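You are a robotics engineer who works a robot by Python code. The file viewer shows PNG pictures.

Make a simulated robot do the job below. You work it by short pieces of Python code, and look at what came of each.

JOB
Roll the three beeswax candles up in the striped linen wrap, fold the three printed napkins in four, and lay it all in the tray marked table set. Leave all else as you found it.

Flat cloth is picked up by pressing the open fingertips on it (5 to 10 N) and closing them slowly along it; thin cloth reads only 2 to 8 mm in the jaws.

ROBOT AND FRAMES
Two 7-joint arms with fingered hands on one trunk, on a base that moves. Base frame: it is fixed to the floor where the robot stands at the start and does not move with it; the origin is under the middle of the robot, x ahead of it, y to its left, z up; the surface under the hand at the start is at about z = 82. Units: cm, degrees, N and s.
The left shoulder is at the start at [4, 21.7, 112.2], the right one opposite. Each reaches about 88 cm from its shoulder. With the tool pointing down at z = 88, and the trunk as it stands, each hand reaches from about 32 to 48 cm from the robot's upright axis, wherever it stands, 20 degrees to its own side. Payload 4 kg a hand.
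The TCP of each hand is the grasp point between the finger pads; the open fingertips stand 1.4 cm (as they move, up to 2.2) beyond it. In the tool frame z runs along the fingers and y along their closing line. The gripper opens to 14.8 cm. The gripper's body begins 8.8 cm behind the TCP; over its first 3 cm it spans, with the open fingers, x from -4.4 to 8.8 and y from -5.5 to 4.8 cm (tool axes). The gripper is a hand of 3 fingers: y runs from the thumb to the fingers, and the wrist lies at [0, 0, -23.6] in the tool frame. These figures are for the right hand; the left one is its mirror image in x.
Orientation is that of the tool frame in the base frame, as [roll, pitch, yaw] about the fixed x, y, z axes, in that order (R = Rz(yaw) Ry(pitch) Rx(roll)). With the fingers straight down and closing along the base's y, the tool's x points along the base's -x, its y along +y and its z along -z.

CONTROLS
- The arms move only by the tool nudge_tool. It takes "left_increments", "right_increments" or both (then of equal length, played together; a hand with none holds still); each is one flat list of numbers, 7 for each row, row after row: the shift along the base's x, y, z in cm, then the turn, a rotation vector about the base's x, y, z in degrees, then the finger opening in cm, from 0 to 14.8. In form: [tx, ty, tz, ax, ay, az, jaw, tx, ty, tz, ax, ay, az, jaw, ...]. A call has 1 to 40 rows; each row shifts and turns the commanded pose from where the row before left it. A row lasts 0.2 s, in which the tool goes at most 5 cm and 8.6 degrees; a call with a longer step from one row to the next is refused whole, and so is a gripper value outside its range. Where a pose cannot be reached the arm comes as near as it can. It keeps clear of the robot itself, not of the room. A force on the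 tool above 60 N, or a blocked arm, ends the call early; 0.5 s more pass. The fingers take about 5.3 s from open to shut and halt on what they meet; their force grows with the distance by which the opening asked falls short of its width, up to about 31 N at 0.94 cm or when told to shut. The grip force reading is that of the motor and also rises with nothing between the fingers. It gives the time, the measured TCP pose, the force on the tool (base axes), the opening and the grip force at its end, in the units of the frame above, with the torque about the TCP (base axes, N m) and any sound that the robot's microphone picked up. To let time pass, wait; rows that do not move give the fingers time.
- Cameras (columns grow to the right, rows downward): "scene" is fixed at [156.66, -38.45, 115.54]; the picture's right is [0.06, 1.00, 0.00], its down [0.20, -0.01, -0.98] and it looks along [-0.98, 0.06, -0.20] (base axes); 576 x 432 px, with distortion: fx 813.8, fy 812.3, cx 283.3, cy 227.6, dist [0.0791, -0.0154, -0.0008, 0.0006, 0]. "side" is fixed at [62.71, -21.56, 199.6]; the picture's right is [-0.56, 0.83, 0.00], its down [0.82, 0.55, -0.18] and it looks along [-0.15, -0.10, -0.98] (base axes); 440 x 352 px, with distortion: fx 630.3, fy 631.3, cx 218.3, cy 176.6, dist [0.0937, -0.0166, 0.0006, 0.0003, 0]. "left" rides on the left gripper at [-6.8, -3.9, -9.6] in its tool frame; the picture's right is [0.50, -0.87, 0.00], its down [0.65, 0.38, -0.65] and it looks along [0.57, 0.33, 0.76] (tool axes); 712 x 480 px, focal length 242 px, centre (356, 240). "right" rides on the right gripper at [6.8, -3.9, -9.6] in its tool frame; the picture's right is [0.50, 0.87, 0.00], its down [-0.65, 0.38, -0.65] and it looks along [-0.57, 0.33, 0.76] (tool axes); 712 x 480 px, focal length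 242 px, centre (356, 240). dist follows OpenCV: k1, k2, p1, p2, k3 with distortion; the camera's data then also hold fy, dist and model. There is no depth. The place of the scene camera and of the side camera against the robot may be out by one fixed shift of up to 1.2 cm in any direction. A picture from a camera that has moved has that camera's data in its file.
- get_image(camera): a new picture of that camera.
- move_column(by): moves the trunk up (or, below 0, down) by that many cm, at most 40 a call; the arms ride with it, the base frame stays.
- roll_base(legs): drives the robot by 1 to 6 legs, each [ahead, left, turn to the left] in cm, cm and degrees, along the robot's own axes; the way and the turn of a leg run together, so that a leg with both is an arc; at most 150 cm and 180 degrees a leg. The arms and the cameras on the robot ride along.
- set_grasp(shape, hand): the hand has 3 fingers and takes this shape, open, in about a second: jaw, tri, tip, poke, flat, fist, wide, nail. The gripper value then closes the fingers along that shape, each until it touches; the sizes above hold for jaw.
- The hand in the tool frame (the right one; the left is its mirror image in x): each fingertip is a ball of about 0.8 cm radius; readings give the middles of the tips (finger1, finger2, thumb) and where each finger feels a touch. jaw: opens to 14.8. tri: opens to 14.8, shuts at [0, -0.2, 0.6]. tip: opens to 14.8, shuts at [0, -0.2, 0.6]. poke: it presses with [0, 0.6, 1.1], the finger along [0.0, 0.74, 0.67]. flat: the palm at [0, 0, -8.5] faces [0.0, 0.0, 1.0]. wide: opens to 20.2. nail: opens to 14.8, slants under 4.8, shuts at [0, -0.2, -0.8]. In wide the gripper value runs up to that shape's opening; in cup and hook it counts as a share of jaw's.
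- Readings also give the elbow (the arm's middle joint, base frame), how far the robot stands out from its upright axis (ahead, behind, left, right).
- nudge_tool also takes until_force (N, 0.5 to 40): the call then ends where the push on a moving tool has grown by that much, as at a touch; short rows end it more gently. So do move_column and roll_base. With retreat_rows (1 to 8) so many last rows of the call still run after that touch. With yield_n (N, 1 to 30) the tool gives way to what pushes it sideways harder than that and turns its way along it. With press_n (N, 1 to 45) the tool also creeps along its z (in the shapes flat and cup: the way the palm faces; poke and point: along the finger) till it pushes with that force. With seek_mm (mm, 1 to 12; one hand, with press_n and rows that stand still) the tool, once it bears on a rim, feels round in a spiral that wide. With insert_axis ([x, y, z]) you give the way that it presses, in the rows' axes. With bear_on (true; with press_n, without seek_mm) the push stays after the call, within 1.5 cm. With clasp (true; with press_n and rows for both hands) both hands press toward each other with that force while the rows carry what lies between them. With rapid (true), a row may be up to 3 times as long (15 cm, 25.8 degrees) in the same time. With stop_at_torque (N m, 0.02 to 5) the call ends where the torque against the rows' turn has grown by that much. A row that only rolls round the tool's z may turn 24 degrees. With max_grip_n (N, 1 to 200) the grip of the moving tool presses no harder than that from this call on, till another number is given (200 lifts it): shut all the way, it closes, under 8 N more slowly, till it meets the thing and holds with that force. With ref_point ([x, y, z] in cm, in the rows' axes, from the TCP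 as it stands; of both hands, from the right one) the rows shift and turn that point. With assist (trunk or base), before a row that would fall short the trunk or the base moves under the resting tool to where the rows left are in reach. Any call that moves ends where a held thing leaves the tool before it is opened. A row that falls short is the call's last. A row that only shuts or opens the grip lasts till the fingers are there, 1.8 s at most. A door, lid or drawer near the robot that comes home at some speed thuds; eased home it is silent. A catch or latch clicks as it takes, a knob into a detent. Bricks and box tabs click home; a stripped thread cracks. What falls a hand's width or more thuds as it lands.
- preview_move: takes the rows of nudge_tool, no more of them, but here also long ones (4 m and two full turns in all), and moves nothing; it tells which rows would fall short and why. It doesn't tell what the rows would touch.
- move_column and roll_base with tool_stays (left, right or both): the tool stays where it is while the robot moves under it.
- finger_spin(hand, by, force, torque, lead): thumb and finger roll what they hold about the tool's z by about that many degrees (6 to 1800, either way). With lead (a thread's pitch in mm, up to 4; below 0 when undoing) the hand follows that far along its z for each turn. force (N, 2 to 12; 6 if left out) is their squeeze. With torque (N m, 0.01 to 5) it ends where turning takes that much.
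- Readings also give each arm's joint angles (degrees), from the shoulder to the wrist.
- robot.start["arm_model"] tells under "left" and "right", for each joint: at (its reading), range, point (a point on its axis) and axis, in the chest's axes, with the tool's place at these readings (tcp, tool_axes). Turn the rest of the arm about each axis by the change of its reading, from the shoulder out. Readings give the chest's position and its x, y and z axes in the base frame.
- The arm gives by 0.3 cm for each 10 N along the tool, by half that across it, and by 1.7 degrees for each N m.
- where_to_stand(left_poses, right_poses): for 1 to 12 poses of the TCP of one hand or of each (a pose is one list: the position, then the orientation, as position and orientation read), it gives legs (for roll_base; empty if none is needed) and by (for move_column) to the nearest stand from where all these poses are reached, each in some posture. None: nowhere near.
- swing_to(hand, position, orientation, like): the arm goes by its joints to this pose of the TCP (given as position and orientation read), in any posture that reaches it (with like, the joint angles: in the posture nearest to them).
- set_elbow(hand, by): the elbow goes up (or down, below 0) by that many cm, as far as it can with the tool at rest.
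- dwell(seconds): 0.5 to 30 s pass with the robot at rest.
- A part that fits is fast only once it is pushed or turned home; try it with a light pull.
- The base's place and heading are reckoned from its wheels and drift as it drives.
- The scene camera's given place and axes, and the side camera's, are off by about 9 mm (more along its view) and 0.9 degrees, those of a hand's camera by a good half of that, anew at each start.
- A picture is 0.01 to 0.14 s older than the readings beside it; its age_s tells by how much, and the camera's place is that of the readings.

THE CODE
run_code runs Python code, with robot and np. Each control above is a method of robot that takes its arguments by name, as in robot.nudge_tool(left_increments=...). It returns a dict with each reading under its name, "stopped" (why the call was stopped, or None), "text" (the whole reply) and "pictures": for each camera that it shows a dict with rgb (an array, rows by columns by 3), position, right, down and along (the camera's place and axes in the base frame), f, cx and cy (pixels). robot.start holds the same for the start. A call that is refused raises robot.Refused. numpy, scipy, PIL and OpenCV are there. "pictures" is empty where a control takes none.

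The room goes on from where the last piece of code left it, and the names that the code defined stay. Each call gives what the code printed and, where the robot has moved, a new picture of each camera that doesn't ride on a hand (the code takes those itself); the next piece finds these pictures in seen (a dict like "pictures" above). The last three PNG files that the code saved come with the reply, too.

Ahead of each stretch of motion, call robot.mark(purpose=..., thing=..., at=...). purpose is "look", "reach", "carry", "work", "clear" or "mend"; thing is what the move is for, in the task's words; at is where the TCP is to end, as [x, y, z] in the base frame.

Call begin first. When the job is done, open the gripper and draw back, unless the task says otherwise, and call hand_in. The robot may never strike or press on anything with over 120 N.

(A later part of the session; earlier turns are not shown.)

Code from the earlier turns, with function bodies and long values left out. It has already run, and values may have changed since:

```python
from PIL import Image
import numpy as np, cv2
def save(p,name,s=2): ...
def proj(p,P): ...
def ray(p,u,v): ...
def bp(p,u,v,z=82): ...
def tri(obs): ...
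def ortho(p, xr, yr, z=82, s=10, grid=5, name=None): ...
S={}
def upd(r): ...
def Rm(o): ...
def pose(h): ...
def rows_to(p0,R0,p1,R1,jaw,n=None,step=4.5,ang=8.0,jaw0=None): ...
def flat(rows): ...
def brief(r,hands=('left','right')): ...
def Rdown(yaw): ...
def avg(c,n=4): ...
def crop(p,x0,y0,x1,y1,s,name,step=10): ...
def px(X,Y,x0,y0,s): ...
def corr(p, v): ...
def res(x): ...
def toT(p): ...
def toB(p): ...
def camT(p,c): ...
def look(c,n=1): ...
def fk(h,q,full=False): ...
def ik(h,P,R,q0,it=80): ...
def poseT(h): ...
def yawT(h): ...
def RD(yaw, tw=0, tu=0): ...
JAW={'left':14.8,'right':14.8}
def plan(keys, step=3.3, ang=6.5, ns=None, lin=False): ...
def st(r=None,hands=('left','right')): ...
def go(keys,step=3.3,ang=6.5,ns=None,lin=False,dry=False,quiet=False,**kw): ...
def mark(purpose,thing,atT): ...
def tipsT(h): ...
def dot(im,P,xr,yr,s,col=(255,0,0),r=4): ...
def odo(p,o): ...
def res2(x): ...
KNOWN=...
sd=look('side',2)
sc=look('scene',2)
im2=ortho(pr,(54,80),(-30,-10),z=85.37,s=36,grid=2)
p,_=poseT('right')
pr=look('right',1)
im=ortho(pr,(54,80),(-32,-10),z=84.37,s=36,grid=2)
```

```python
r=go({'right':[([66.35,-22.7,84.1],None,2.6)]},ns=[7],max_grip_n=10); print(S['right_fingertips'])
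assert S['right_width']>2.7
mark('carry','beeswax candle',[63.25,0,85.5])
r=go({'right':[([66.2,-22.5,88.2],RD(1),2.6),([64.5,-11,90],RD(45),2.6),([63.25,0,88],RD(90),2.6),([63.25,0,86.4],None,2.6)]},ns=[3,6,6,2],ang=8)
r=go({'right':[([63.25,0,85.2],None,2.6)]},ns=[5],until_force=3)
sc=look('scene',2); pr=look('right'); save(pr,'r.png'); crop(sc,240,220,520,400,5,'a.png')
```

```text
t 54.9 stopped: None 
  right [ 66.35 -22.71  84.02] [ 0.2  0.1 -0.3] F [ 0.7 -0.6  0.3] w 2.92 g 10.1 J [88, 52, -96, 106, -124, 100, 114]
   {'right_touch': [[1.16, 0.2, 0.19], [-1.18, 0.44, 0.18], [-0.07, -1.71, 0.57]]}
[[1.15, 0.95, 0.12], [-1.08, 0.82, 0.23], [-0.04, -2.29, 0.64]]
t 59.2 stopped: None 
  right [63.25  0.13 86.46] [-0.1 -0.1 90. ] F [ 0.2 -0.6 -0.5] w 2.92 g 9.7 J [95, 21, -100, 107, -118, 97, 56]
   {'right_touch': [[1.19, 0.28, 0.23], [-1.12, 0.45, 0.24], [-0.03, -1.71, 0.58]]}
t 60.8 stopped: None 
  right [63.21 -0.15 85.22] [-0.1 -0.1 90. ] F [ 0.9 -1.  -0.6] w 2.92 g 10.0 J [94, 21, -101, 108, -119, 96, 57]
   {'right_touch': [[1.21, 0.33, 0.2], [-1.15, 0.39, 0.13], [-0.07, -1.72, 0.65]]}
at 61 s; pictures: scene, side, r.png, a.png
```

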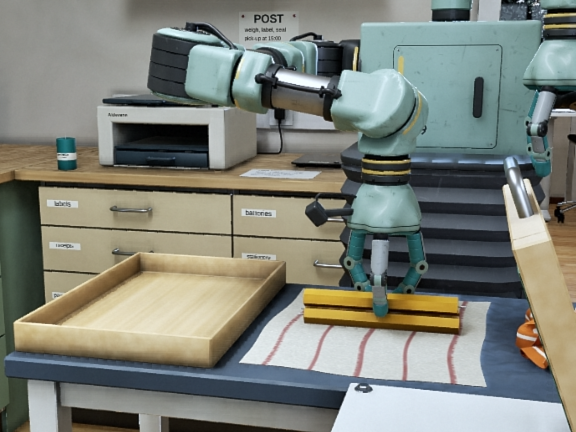

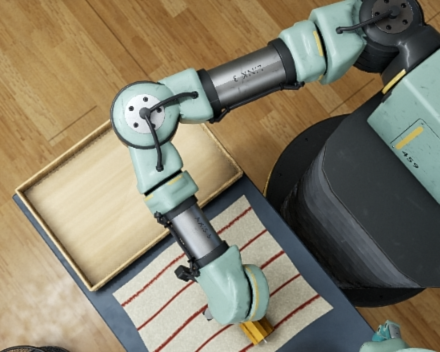

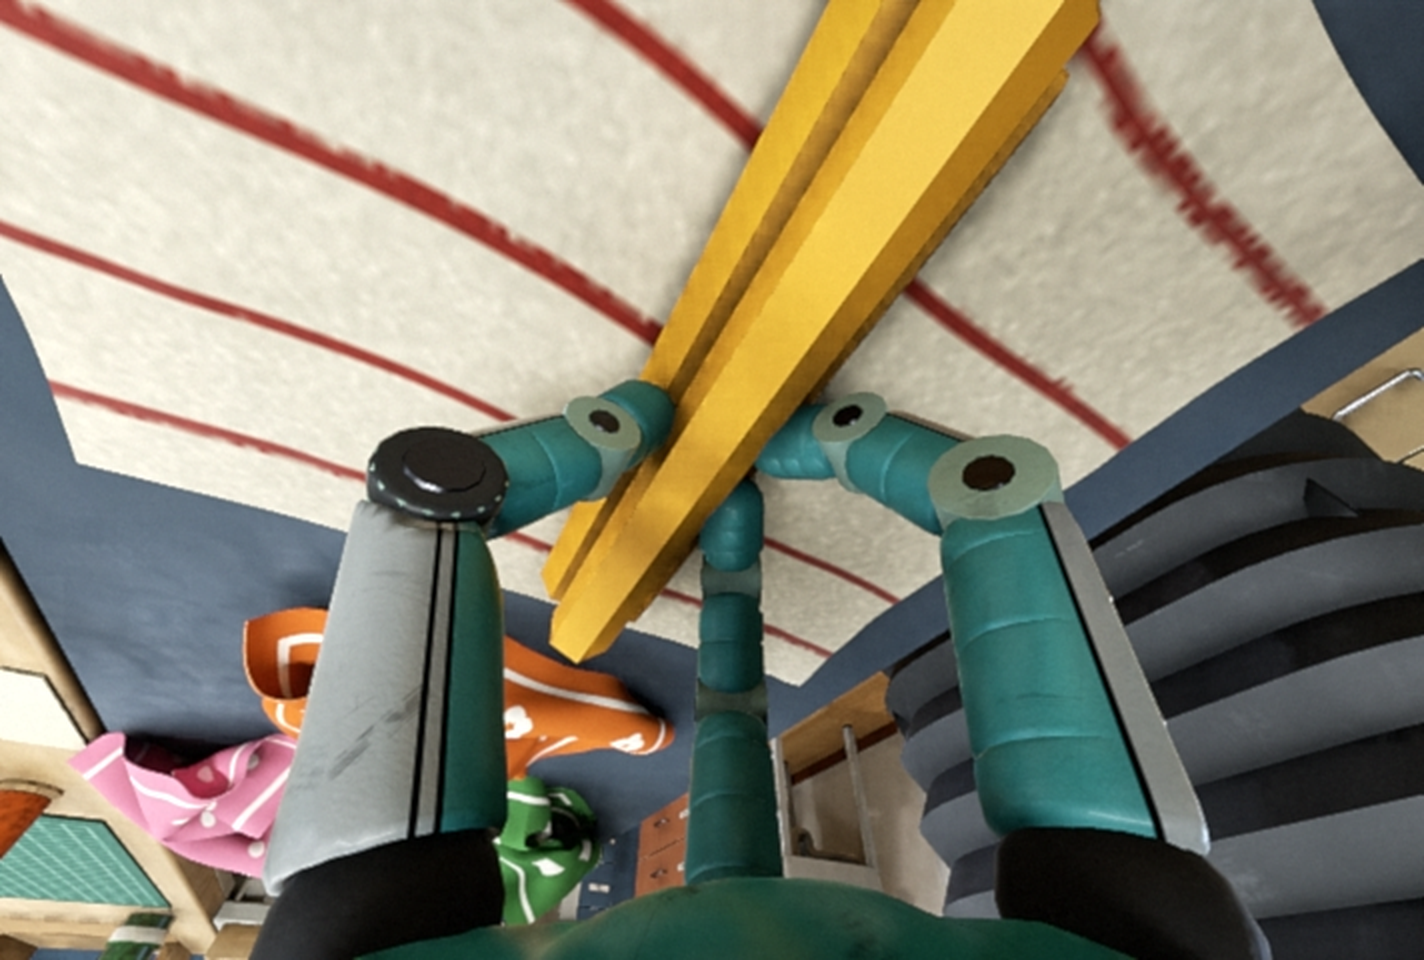

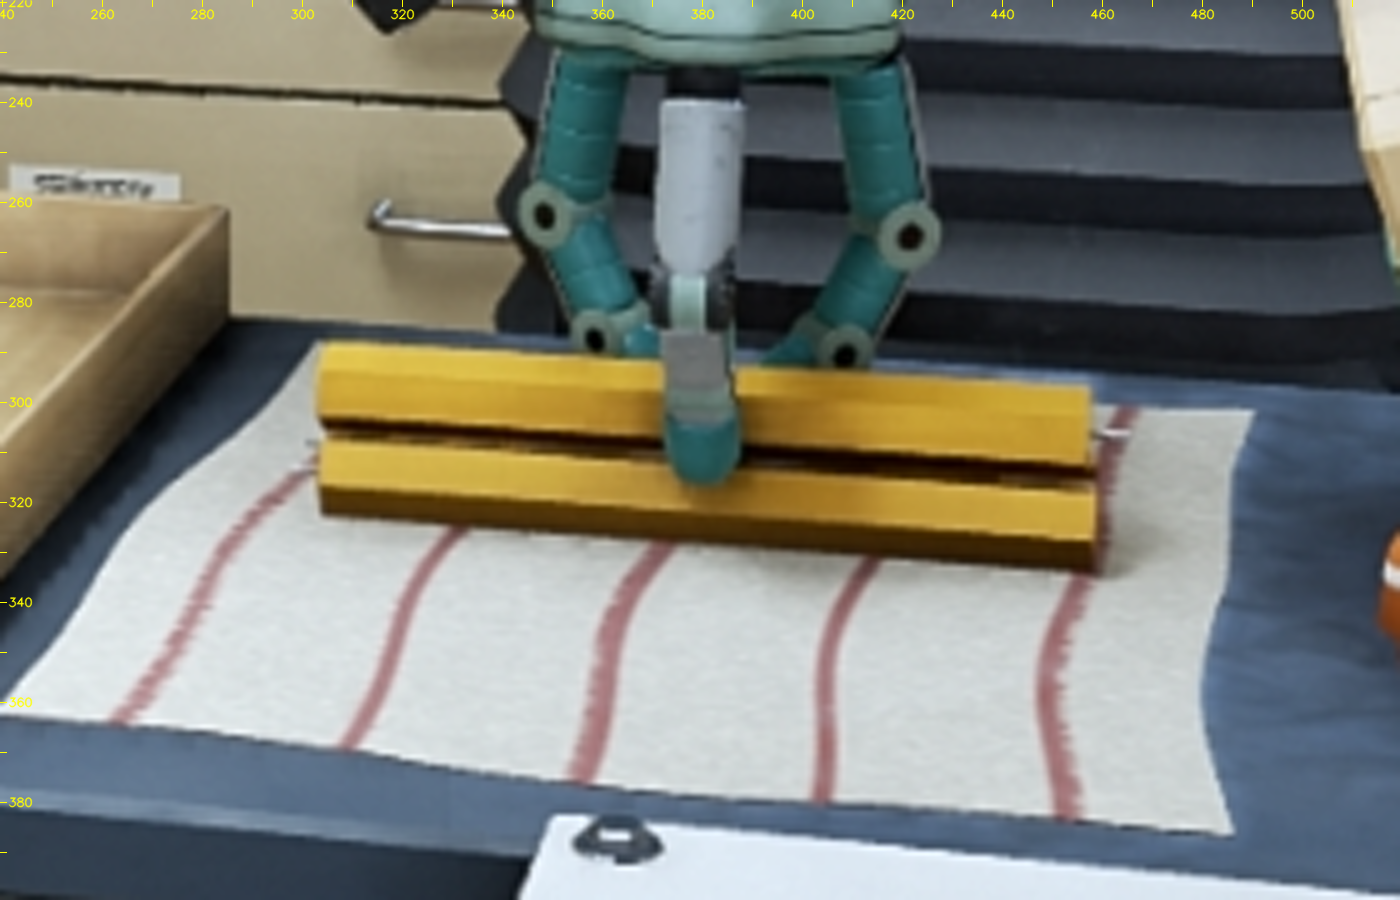

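```python
r=go({'right':[([63.25,-0.1,84.7],None,2.6)]},ns=[3],until_force=3)
p,_=poseT('right')
mark('clear','beeswax candle',[61,-3,90])
r=go({'right':[(p+[0,0,0.2],None,3.4),(p+[0,0,0.8],None,4.8),(p+[-1,-2,5.5],RD(90),4.0)]},ns=[2,3,3])
sd=look('side',2); sc=look('scene',2); pr=look('right'); save(pr,'r.png')
crop(sc,240,220,520,400,5,'a.png')
```

```text
t 61.9 stopped: stopped in row 3 (right hand): the force on the tool changed by as much as was asked; the commanded pose now lies on the row's line, as far along as the tool got 
  right [63.31 -0.07 85.19] [-0.2 -0.1 90. ] F [ 1.3 -0.6  1.5] w 2.92 g 10.4 J [93, 21, -101, 107, -119, 96, 57]
   {'right_touch': [[1.14, 0.31, 0.2], [-1.12, 0.37, 0.11], [0.07, -1.79, 0.66]], 'stopped in row 3 (right hand)': "the force on the tool changed by as much as was asked; the commanded pose now lies on the row's line, as far along as the tool got"}
t 64.5 stopped: None 
  right [62.26 -2.16 90.6 ] [-0.1 -0.2 90. ] F [ 2.  -0.  -0.1] w 4.06 g 0.1 J [99, 25, -98, 112, -115, 100, 55]
at 65 s; pictures: scene, side, r.png, a.png
```

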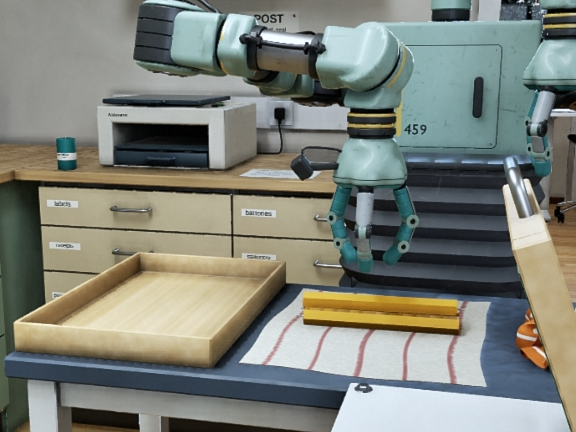

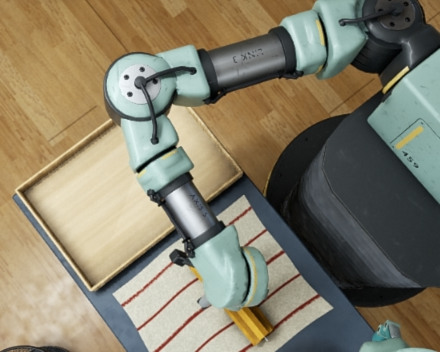

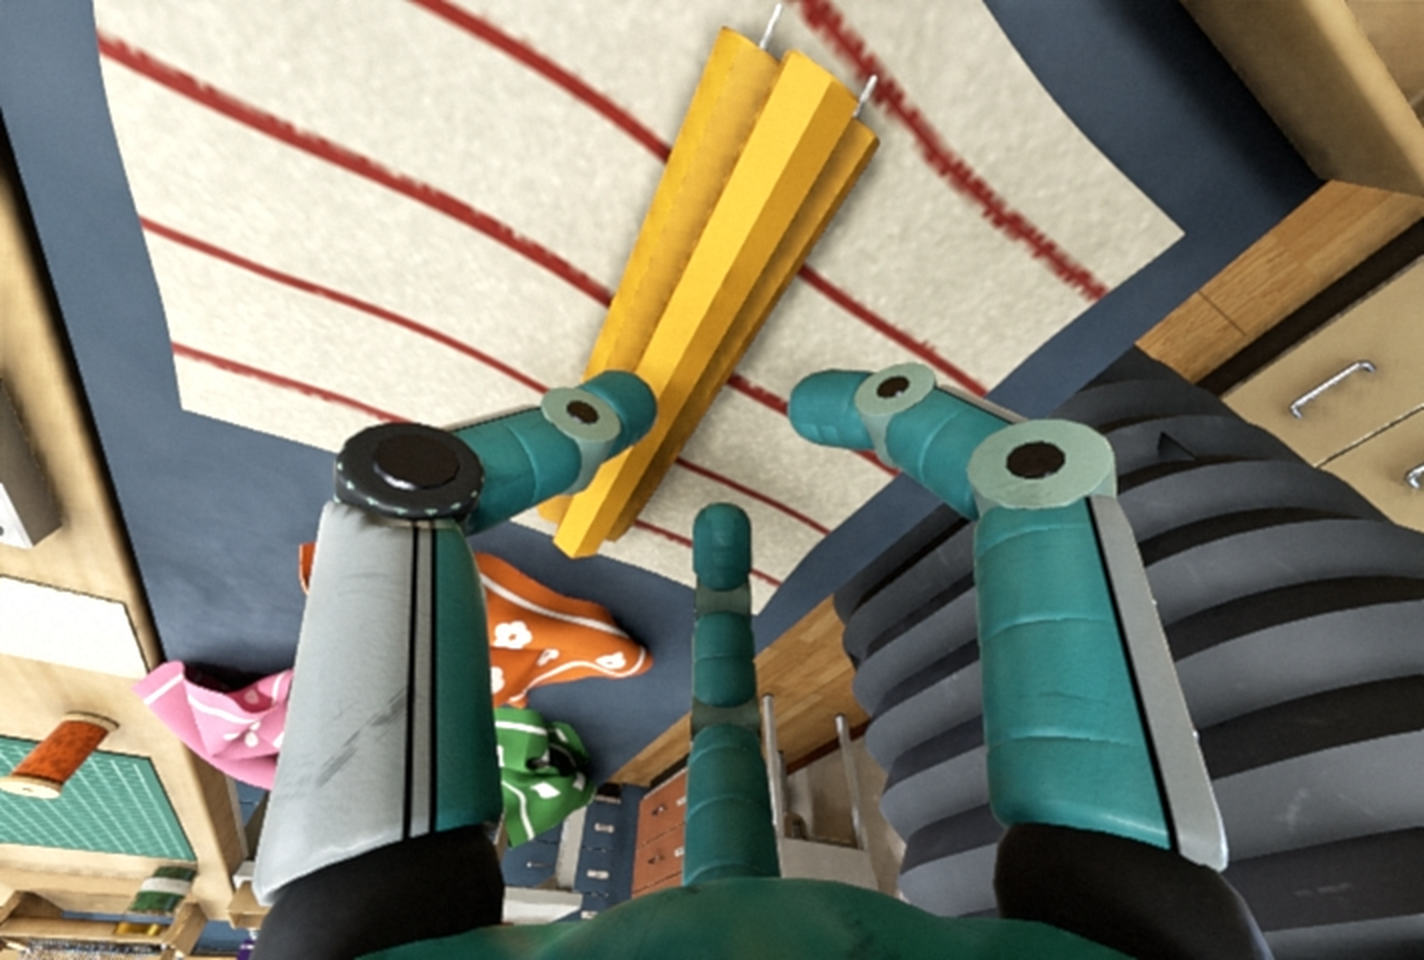

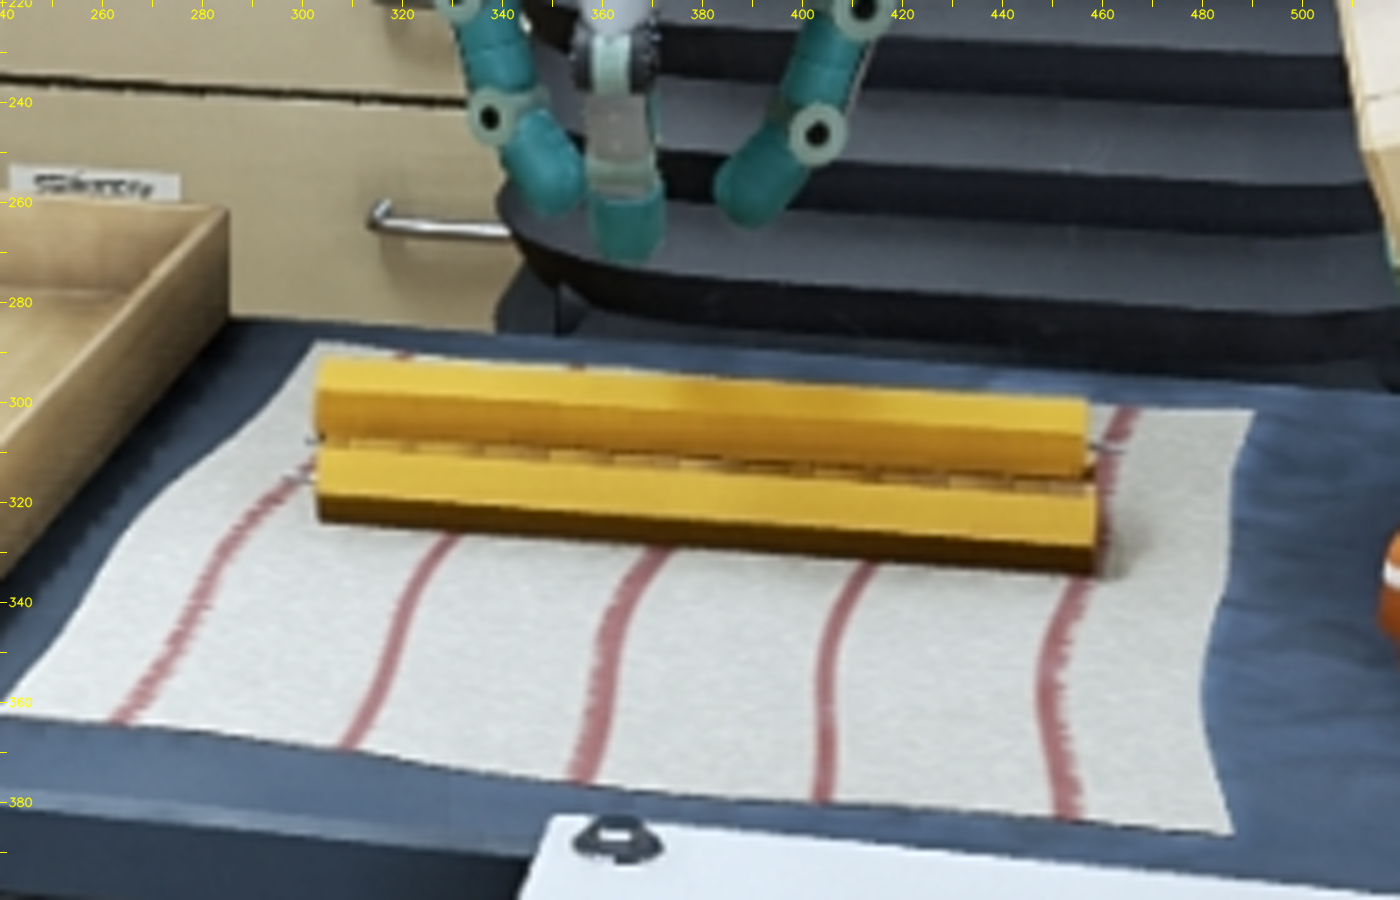

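```python
mark('reach','striped linen wrap',[52.4,-10.4,83.5])
r=go({'right':[([55,-9,88.5],RD(90),3.2),([52.4,-10.4,85.5],None,3.2)],
      'left':[([53,12,91],RD(85),3.2),([52.8,10.6,85.5],RD(90),3.2)]},ns=[5,3])
pr=look('right',1); pl=look('left',1)
ims=[]
for h,p,yr in(('left',pl,(2,18)),('right',pr,(-18,-2))):
    im=ortho(p,(46,68),yr,z=82.1,s=36,grid=2)
    for t in tipsT(h): dot(im,t,(46,68),yr,36,r=22)
    ims.append(im)
Image.fromarray(np.hstack(ims)).save('o1.png')
```

```text
t 67.5 stopped: None 
  right [ 52.4  -10.36  85.53] [ 0.3  0.  90. ] F [ 0.6 -0.3  0.7] w 3.14 g 0.0 J [94, 40, -102, 137, -125, 98, 67]
  left [52.75 10.48 85.55] [ 0.2  0.2 90. ] F [ 0.8 -0.5  1.9] w 3.16 g 0.0 J [90, 23, -97, 129, -126, 102, 75]
at 68 s; pictures: scene, side, o1.png
```

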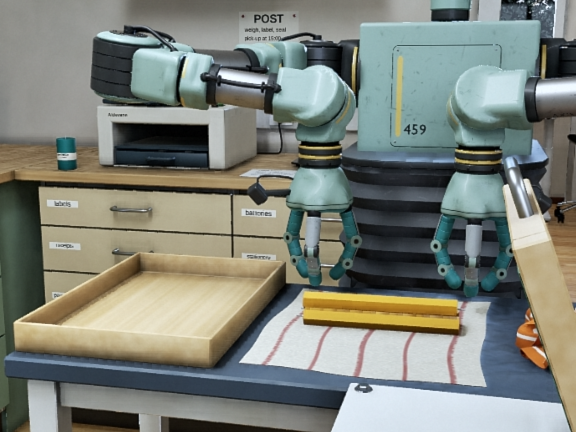

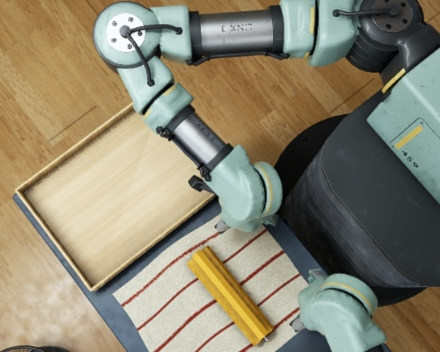

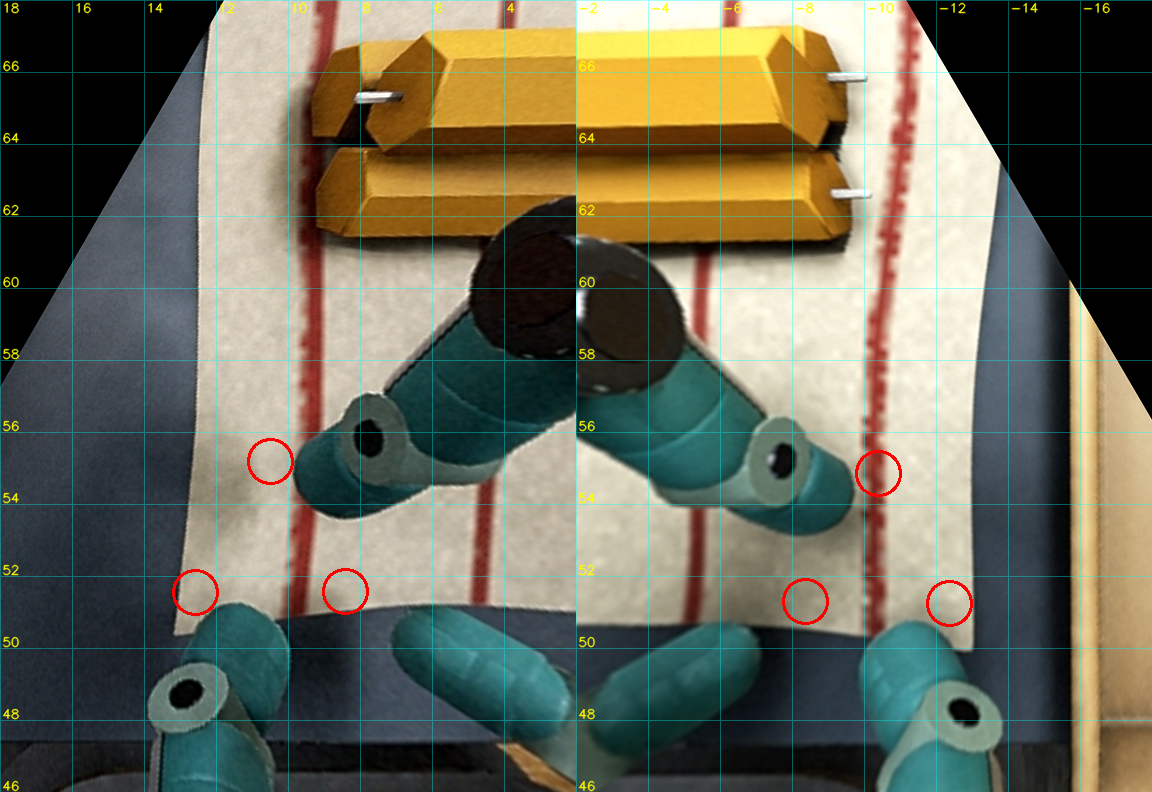

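```python
def pinch(hs,shift=None,F=6,nc=8,settle=3,jaw=0.0,zgoal=83.1,approach=True):
    if approach:
        go({h:[(np.r_[poseT(h)[0][:2],zgoal+0.9],None,None),(np.r_[poseT(h)[0][:2],zgoal],None,None)] for h in hs},ns=[2,3],until_force=3,lin=True)
    args={}
    for h in hs:
        d=toB(np.r_[shift[h],0]) if shift else np.zeros(3); j0=JAW[h]
        rows=[[0]*6+[j0]]*settle+[list(d/nc)+[0,0,0,j0+(jaw-j0)*(i+1)/nc] for i in range(nc)]+[[0]*6+[jaw]]*3
        args[h+'_increments']=flat(rows); JAW[h]=jaw
    r=upd(robot.nudge_tool(**args,press_n=F,max_grip_n=200)); st(r,hs)
    for h in hs: print(h,S[h+'_fingertips'],r.get(h+'_touch'))
    print({k:v for k,v in r.items() if k not in KNOWN and 'touch' not in k})
    return r
mark('work','striped linen wrap',[53.8,-9.6,83.3])
r=pinch(['left','right'],shift={'left':[1.4,-0.8],'right':[1.4,0.8]})
pr=look('right',1); pl=look('left',1); save(pr,'r.png'); save(pl,'l.png')
```

```text
t 69.4 stopped: stopped in row 5 (left hand): the force on the tool changed by as much as was asked; the commanded pose now lies on the row's line, as far along as the tool got 
  left [52.75 10.51 83.55] [ 0.3  0.2 90. ] F [ 0.4 -1.5  2.2] w 3.2 g 0.1 J [88, 23, -99, 129, -128, 100, 76]
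  right [ 52.33 -10.32  83.53] [ 0.3 -0.1 90. ] F [ 0.6 -0.8  1.5] w 3.16 g 0.1 J [91, 40, -103, 137, -128, 97, 68]
   {'stopped in row 5 (left hand)': "the force on the tool changed by as much as was asked; the commanded pose now lies on the row's line, as far along as the tool got"}
t 72.8 stopped: None 
  left [54.24  9.64 83.67] [ 0.2  0.2 89.9] F [-0.8 -0.4  9.6] w 0.0 g 30.8 J [89, 22, -99, 125, -127, 100, 73]
  right [53.77 -9.53 83.1 ] [ 0.3  0.  90. ] F [-0.9 -0.7  6. ] w 1.04 g 31.2 J [91, 38, -103, 133, -127, 96, 66]
left [[-0.52, 0.37, 0.73], [0.44, 0.52, 0.7], [-0.03, -0.35, 0.72]] None
right [[0.53, 0.49, 0.22], [-0.55, 0.4, 0.14], [0.01, -0.47, 0.23]] None
{}
at 73 s; pictures: scene, side, r.png, l.png
```

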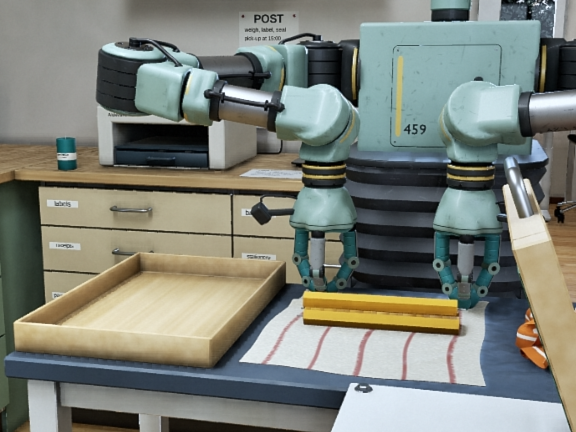

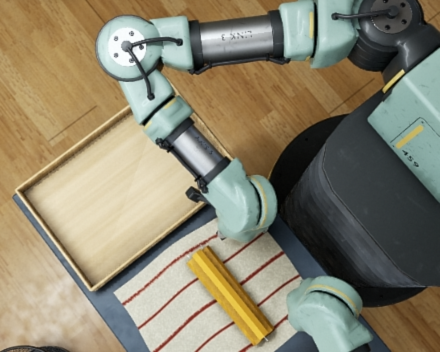

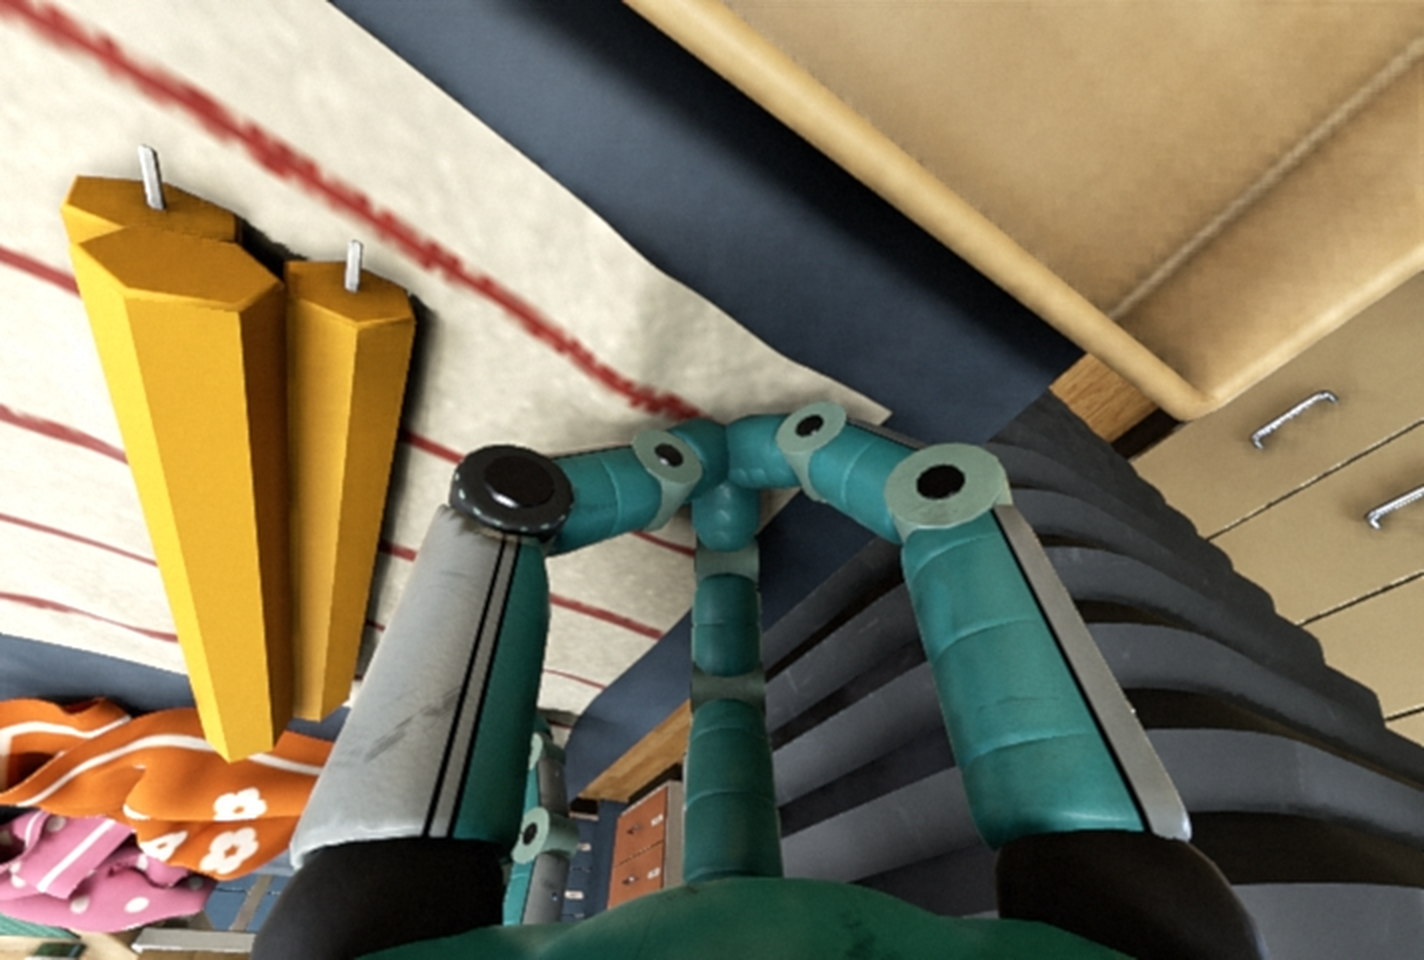

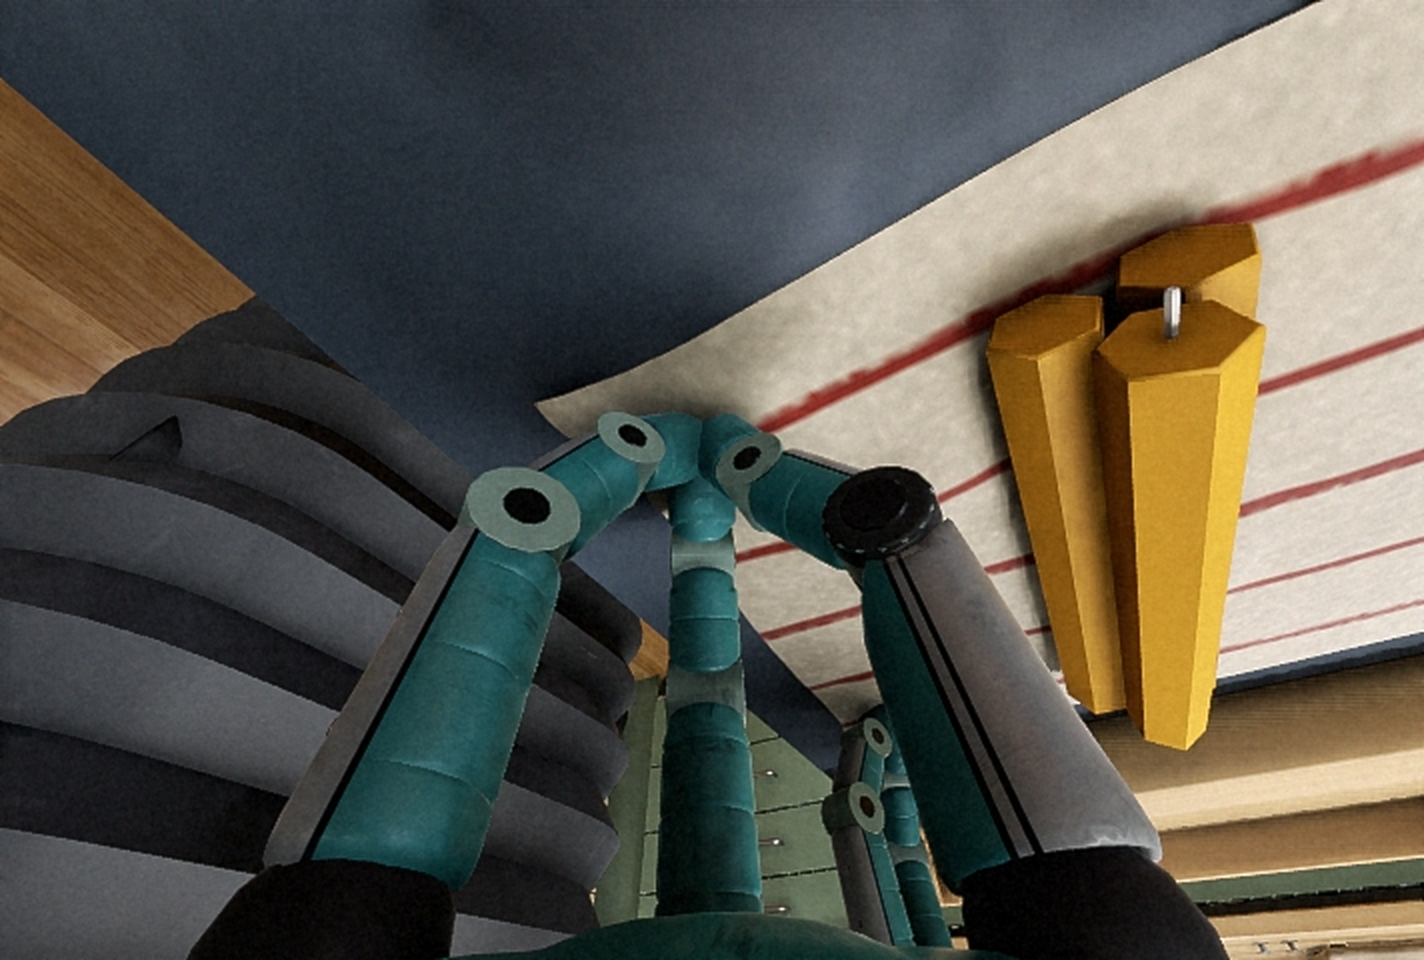

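```python
mark('work','striped linen wrap',[55.2,-9.5,86.5])
r=go({'right':[([55.0,-9.5,86.5],None,0)],'left':[([55.4,9.6,86.5],None,0)]},ns=[4])
pr=look('right',1); pl=look('left',1); save(pr,'r.png'); save(pl,'l.png'); sc=look('scene',2); crop(sc,240,220,520,400,5,'a.png')
print(S['left_fingertips'],S['right_fingertips'])
```

```text
t 73.9 stopped: stopped in row 3 (right hand): the held thing left the tool; the commanded pose is now the measured one 
  right [54.65 -9.48 85.19] [ 0.3  0.  90. ] F [ 0.8 -1.2  0. ] w 0.12 g 0.1 J [93, 38, -102, 132, -124, 97, 64]
  left [54.93  9.66 85.36] [ 0.2  0.2 89.9] F [-0.1 -0.4  0.4] w 0.0 g 28.6 J [91, 22, -97, 124, -125, 101, 71]
   {'stopped in row 3 (right hand)': 'the held thing left the tool; the commanded pose is now the measured one'}
[[-0.63, 0.53, 0.79], [0.57, 0.56, 0.84], [0.04, -0.62, 0.82]] [[0.78, 0.49, 0.61], [-0.82, 0.45, 0.59], [-0.01, -0.82, 0.57]]
at 76 s; pictures: scene, side, r.png, l.png, a.png
```

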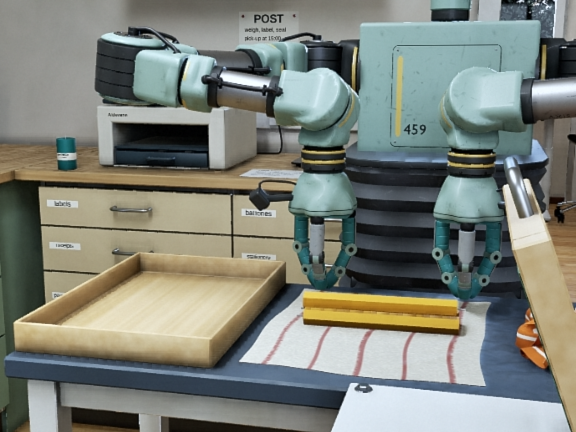

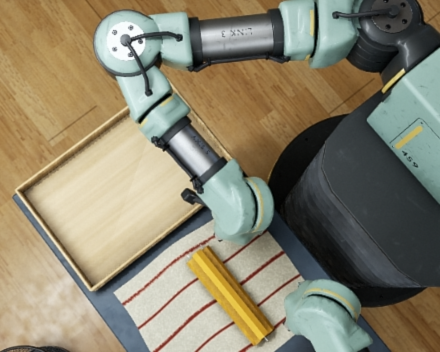

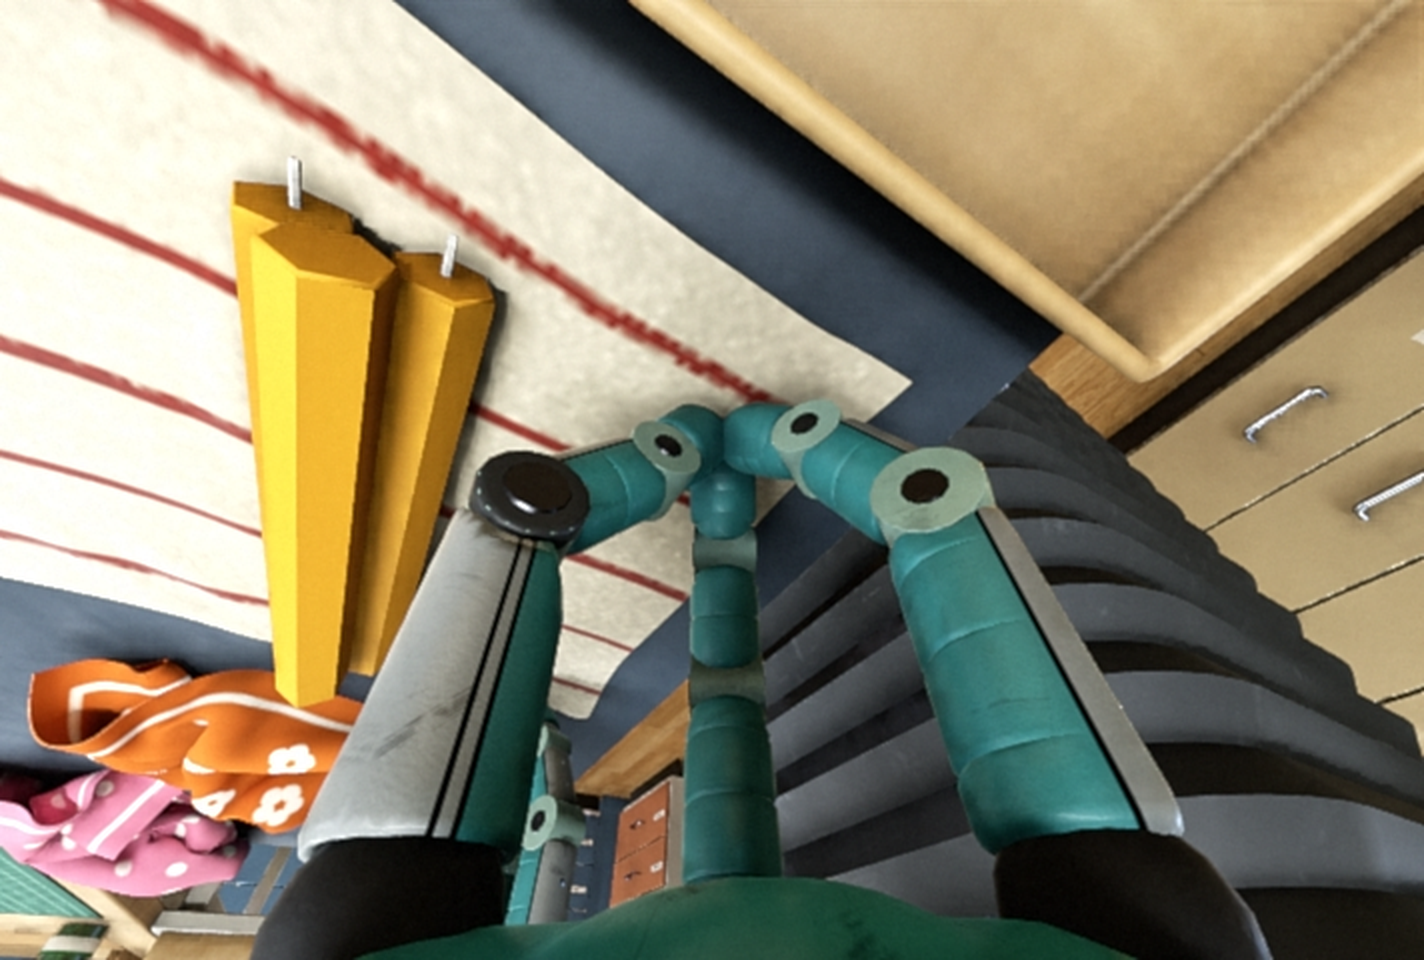

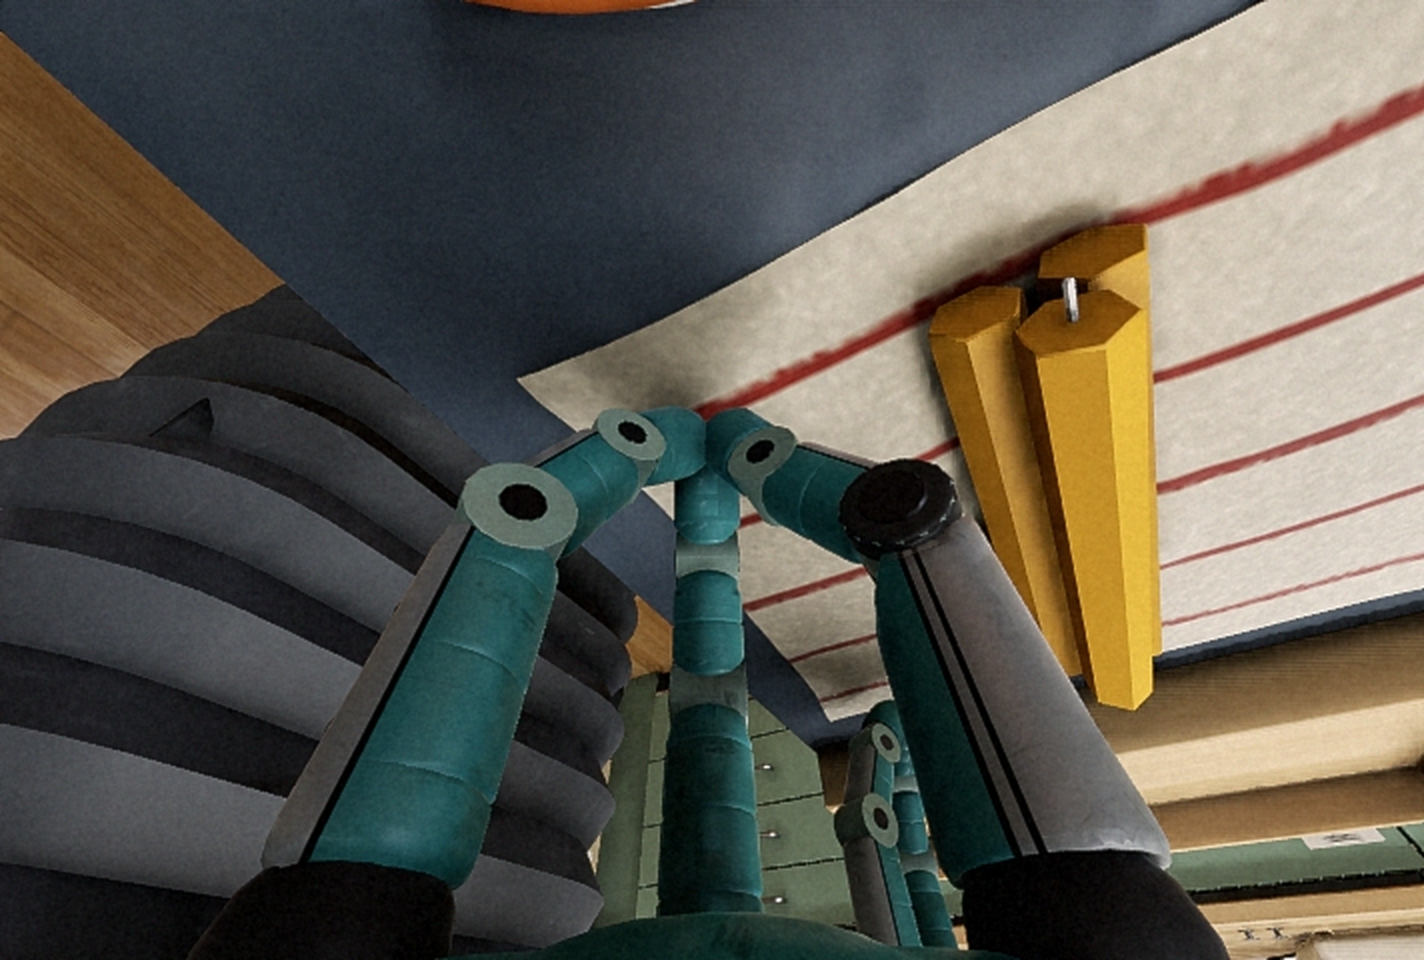

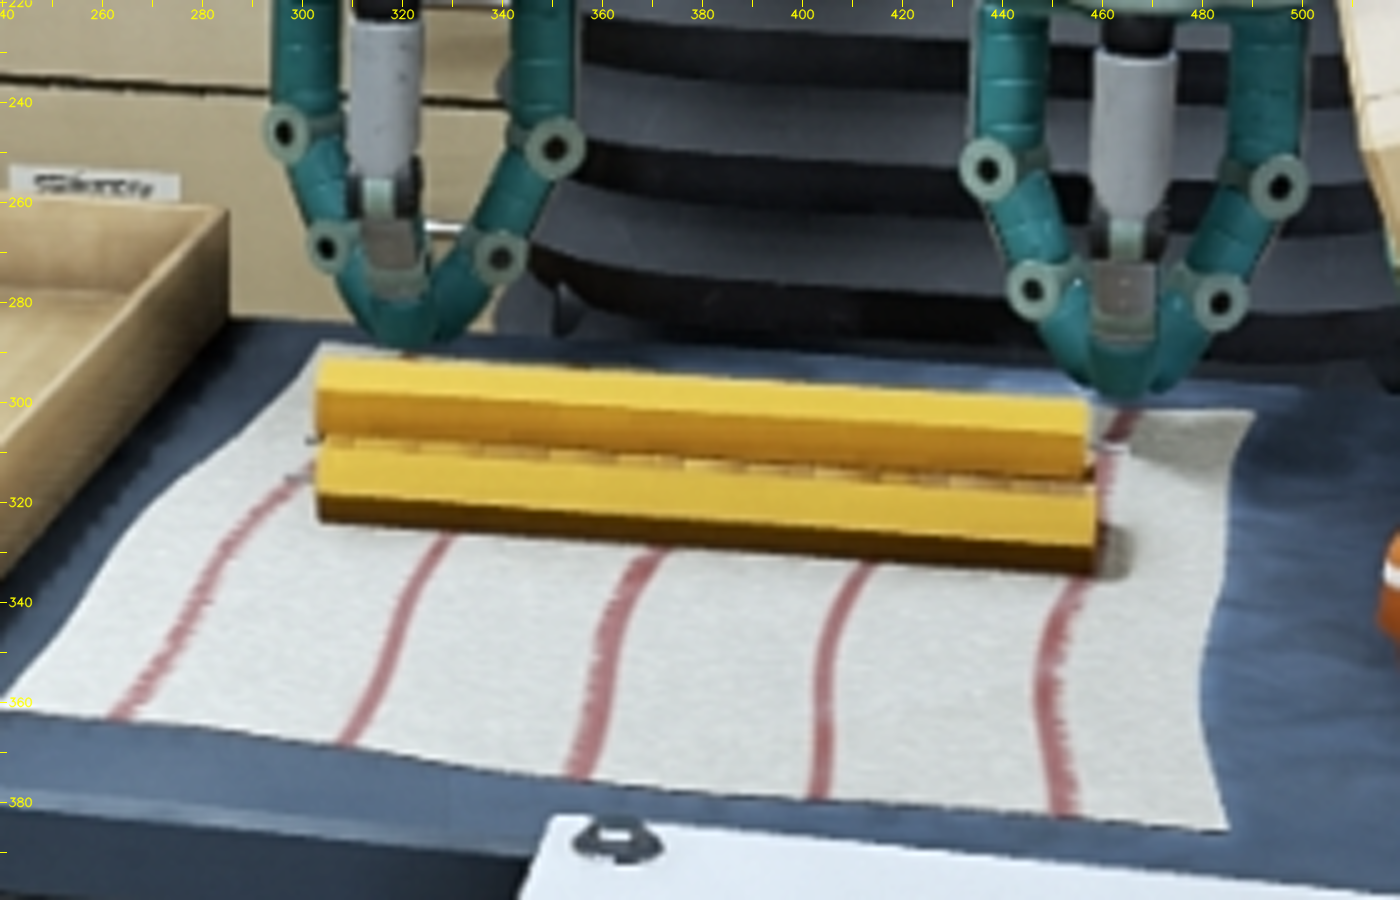

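```python
mark('mend','striped linen wrap',[50.5,-8.2,85])
r=go({'right':[([50.5,-8.3,85.2],RD(150,5),6.0)],'left':[([50.7,8.7,85.2],RD(30,5),6.0)]},ns=[11])
pr=look('right',1); pl=look('left',1)
def tipmap(ps,xr,yrs,z=82.1,s=36,name='o1.png',pts=None):
    ims=[]
    for (h,p),yr in zip(ps,yrs):
        im=ortho(p,xr,yr,z=z,s=s,grid=2)
        if h in('left','right'):
            for t in tipsT(h): dot(im,t,xr,yr,s,r=int(0.6*s))
        for t in (pts or []): dot(im,t,xr,yr,s,col=(0,0,255),r=4)
        ims.append(im)
    Image.fromarray(np.hstack(ims)).save(name)
tipmap([('left',pl),('right',pr)],(44,64),[(0,18),(-18,0)]); print(tipsT('left'),tipsT('right'))
```

```text
t 78.7 stopped: None 
  right [50.49 -8.4  85.2 ] [  2.4  -4.5 149.8] F [ 1.4 -0.8  0.3] w 5.94 g 0.0 J [98, 35, -107, 136, -117, 90, 13]
  left [50.74  8.71 85.24] [ 2.6  4.4 30.1] F [ 0.8 -0.1  1.9] w 6.06 g 0.0 J [95, 19, -103, 127, -116, 92, 20]
[[52.55 11.99 84.46]
 [46.88  8.73 84.94]
 [52.52  5.44 84.53]] [[ 52.38 -11.65  84.41]
 [ 46.65  -8.36  84.92]
 [ 52.39  -5.05  84.5 ]]
at 79 s; pictures: scene, side, o1.png
```

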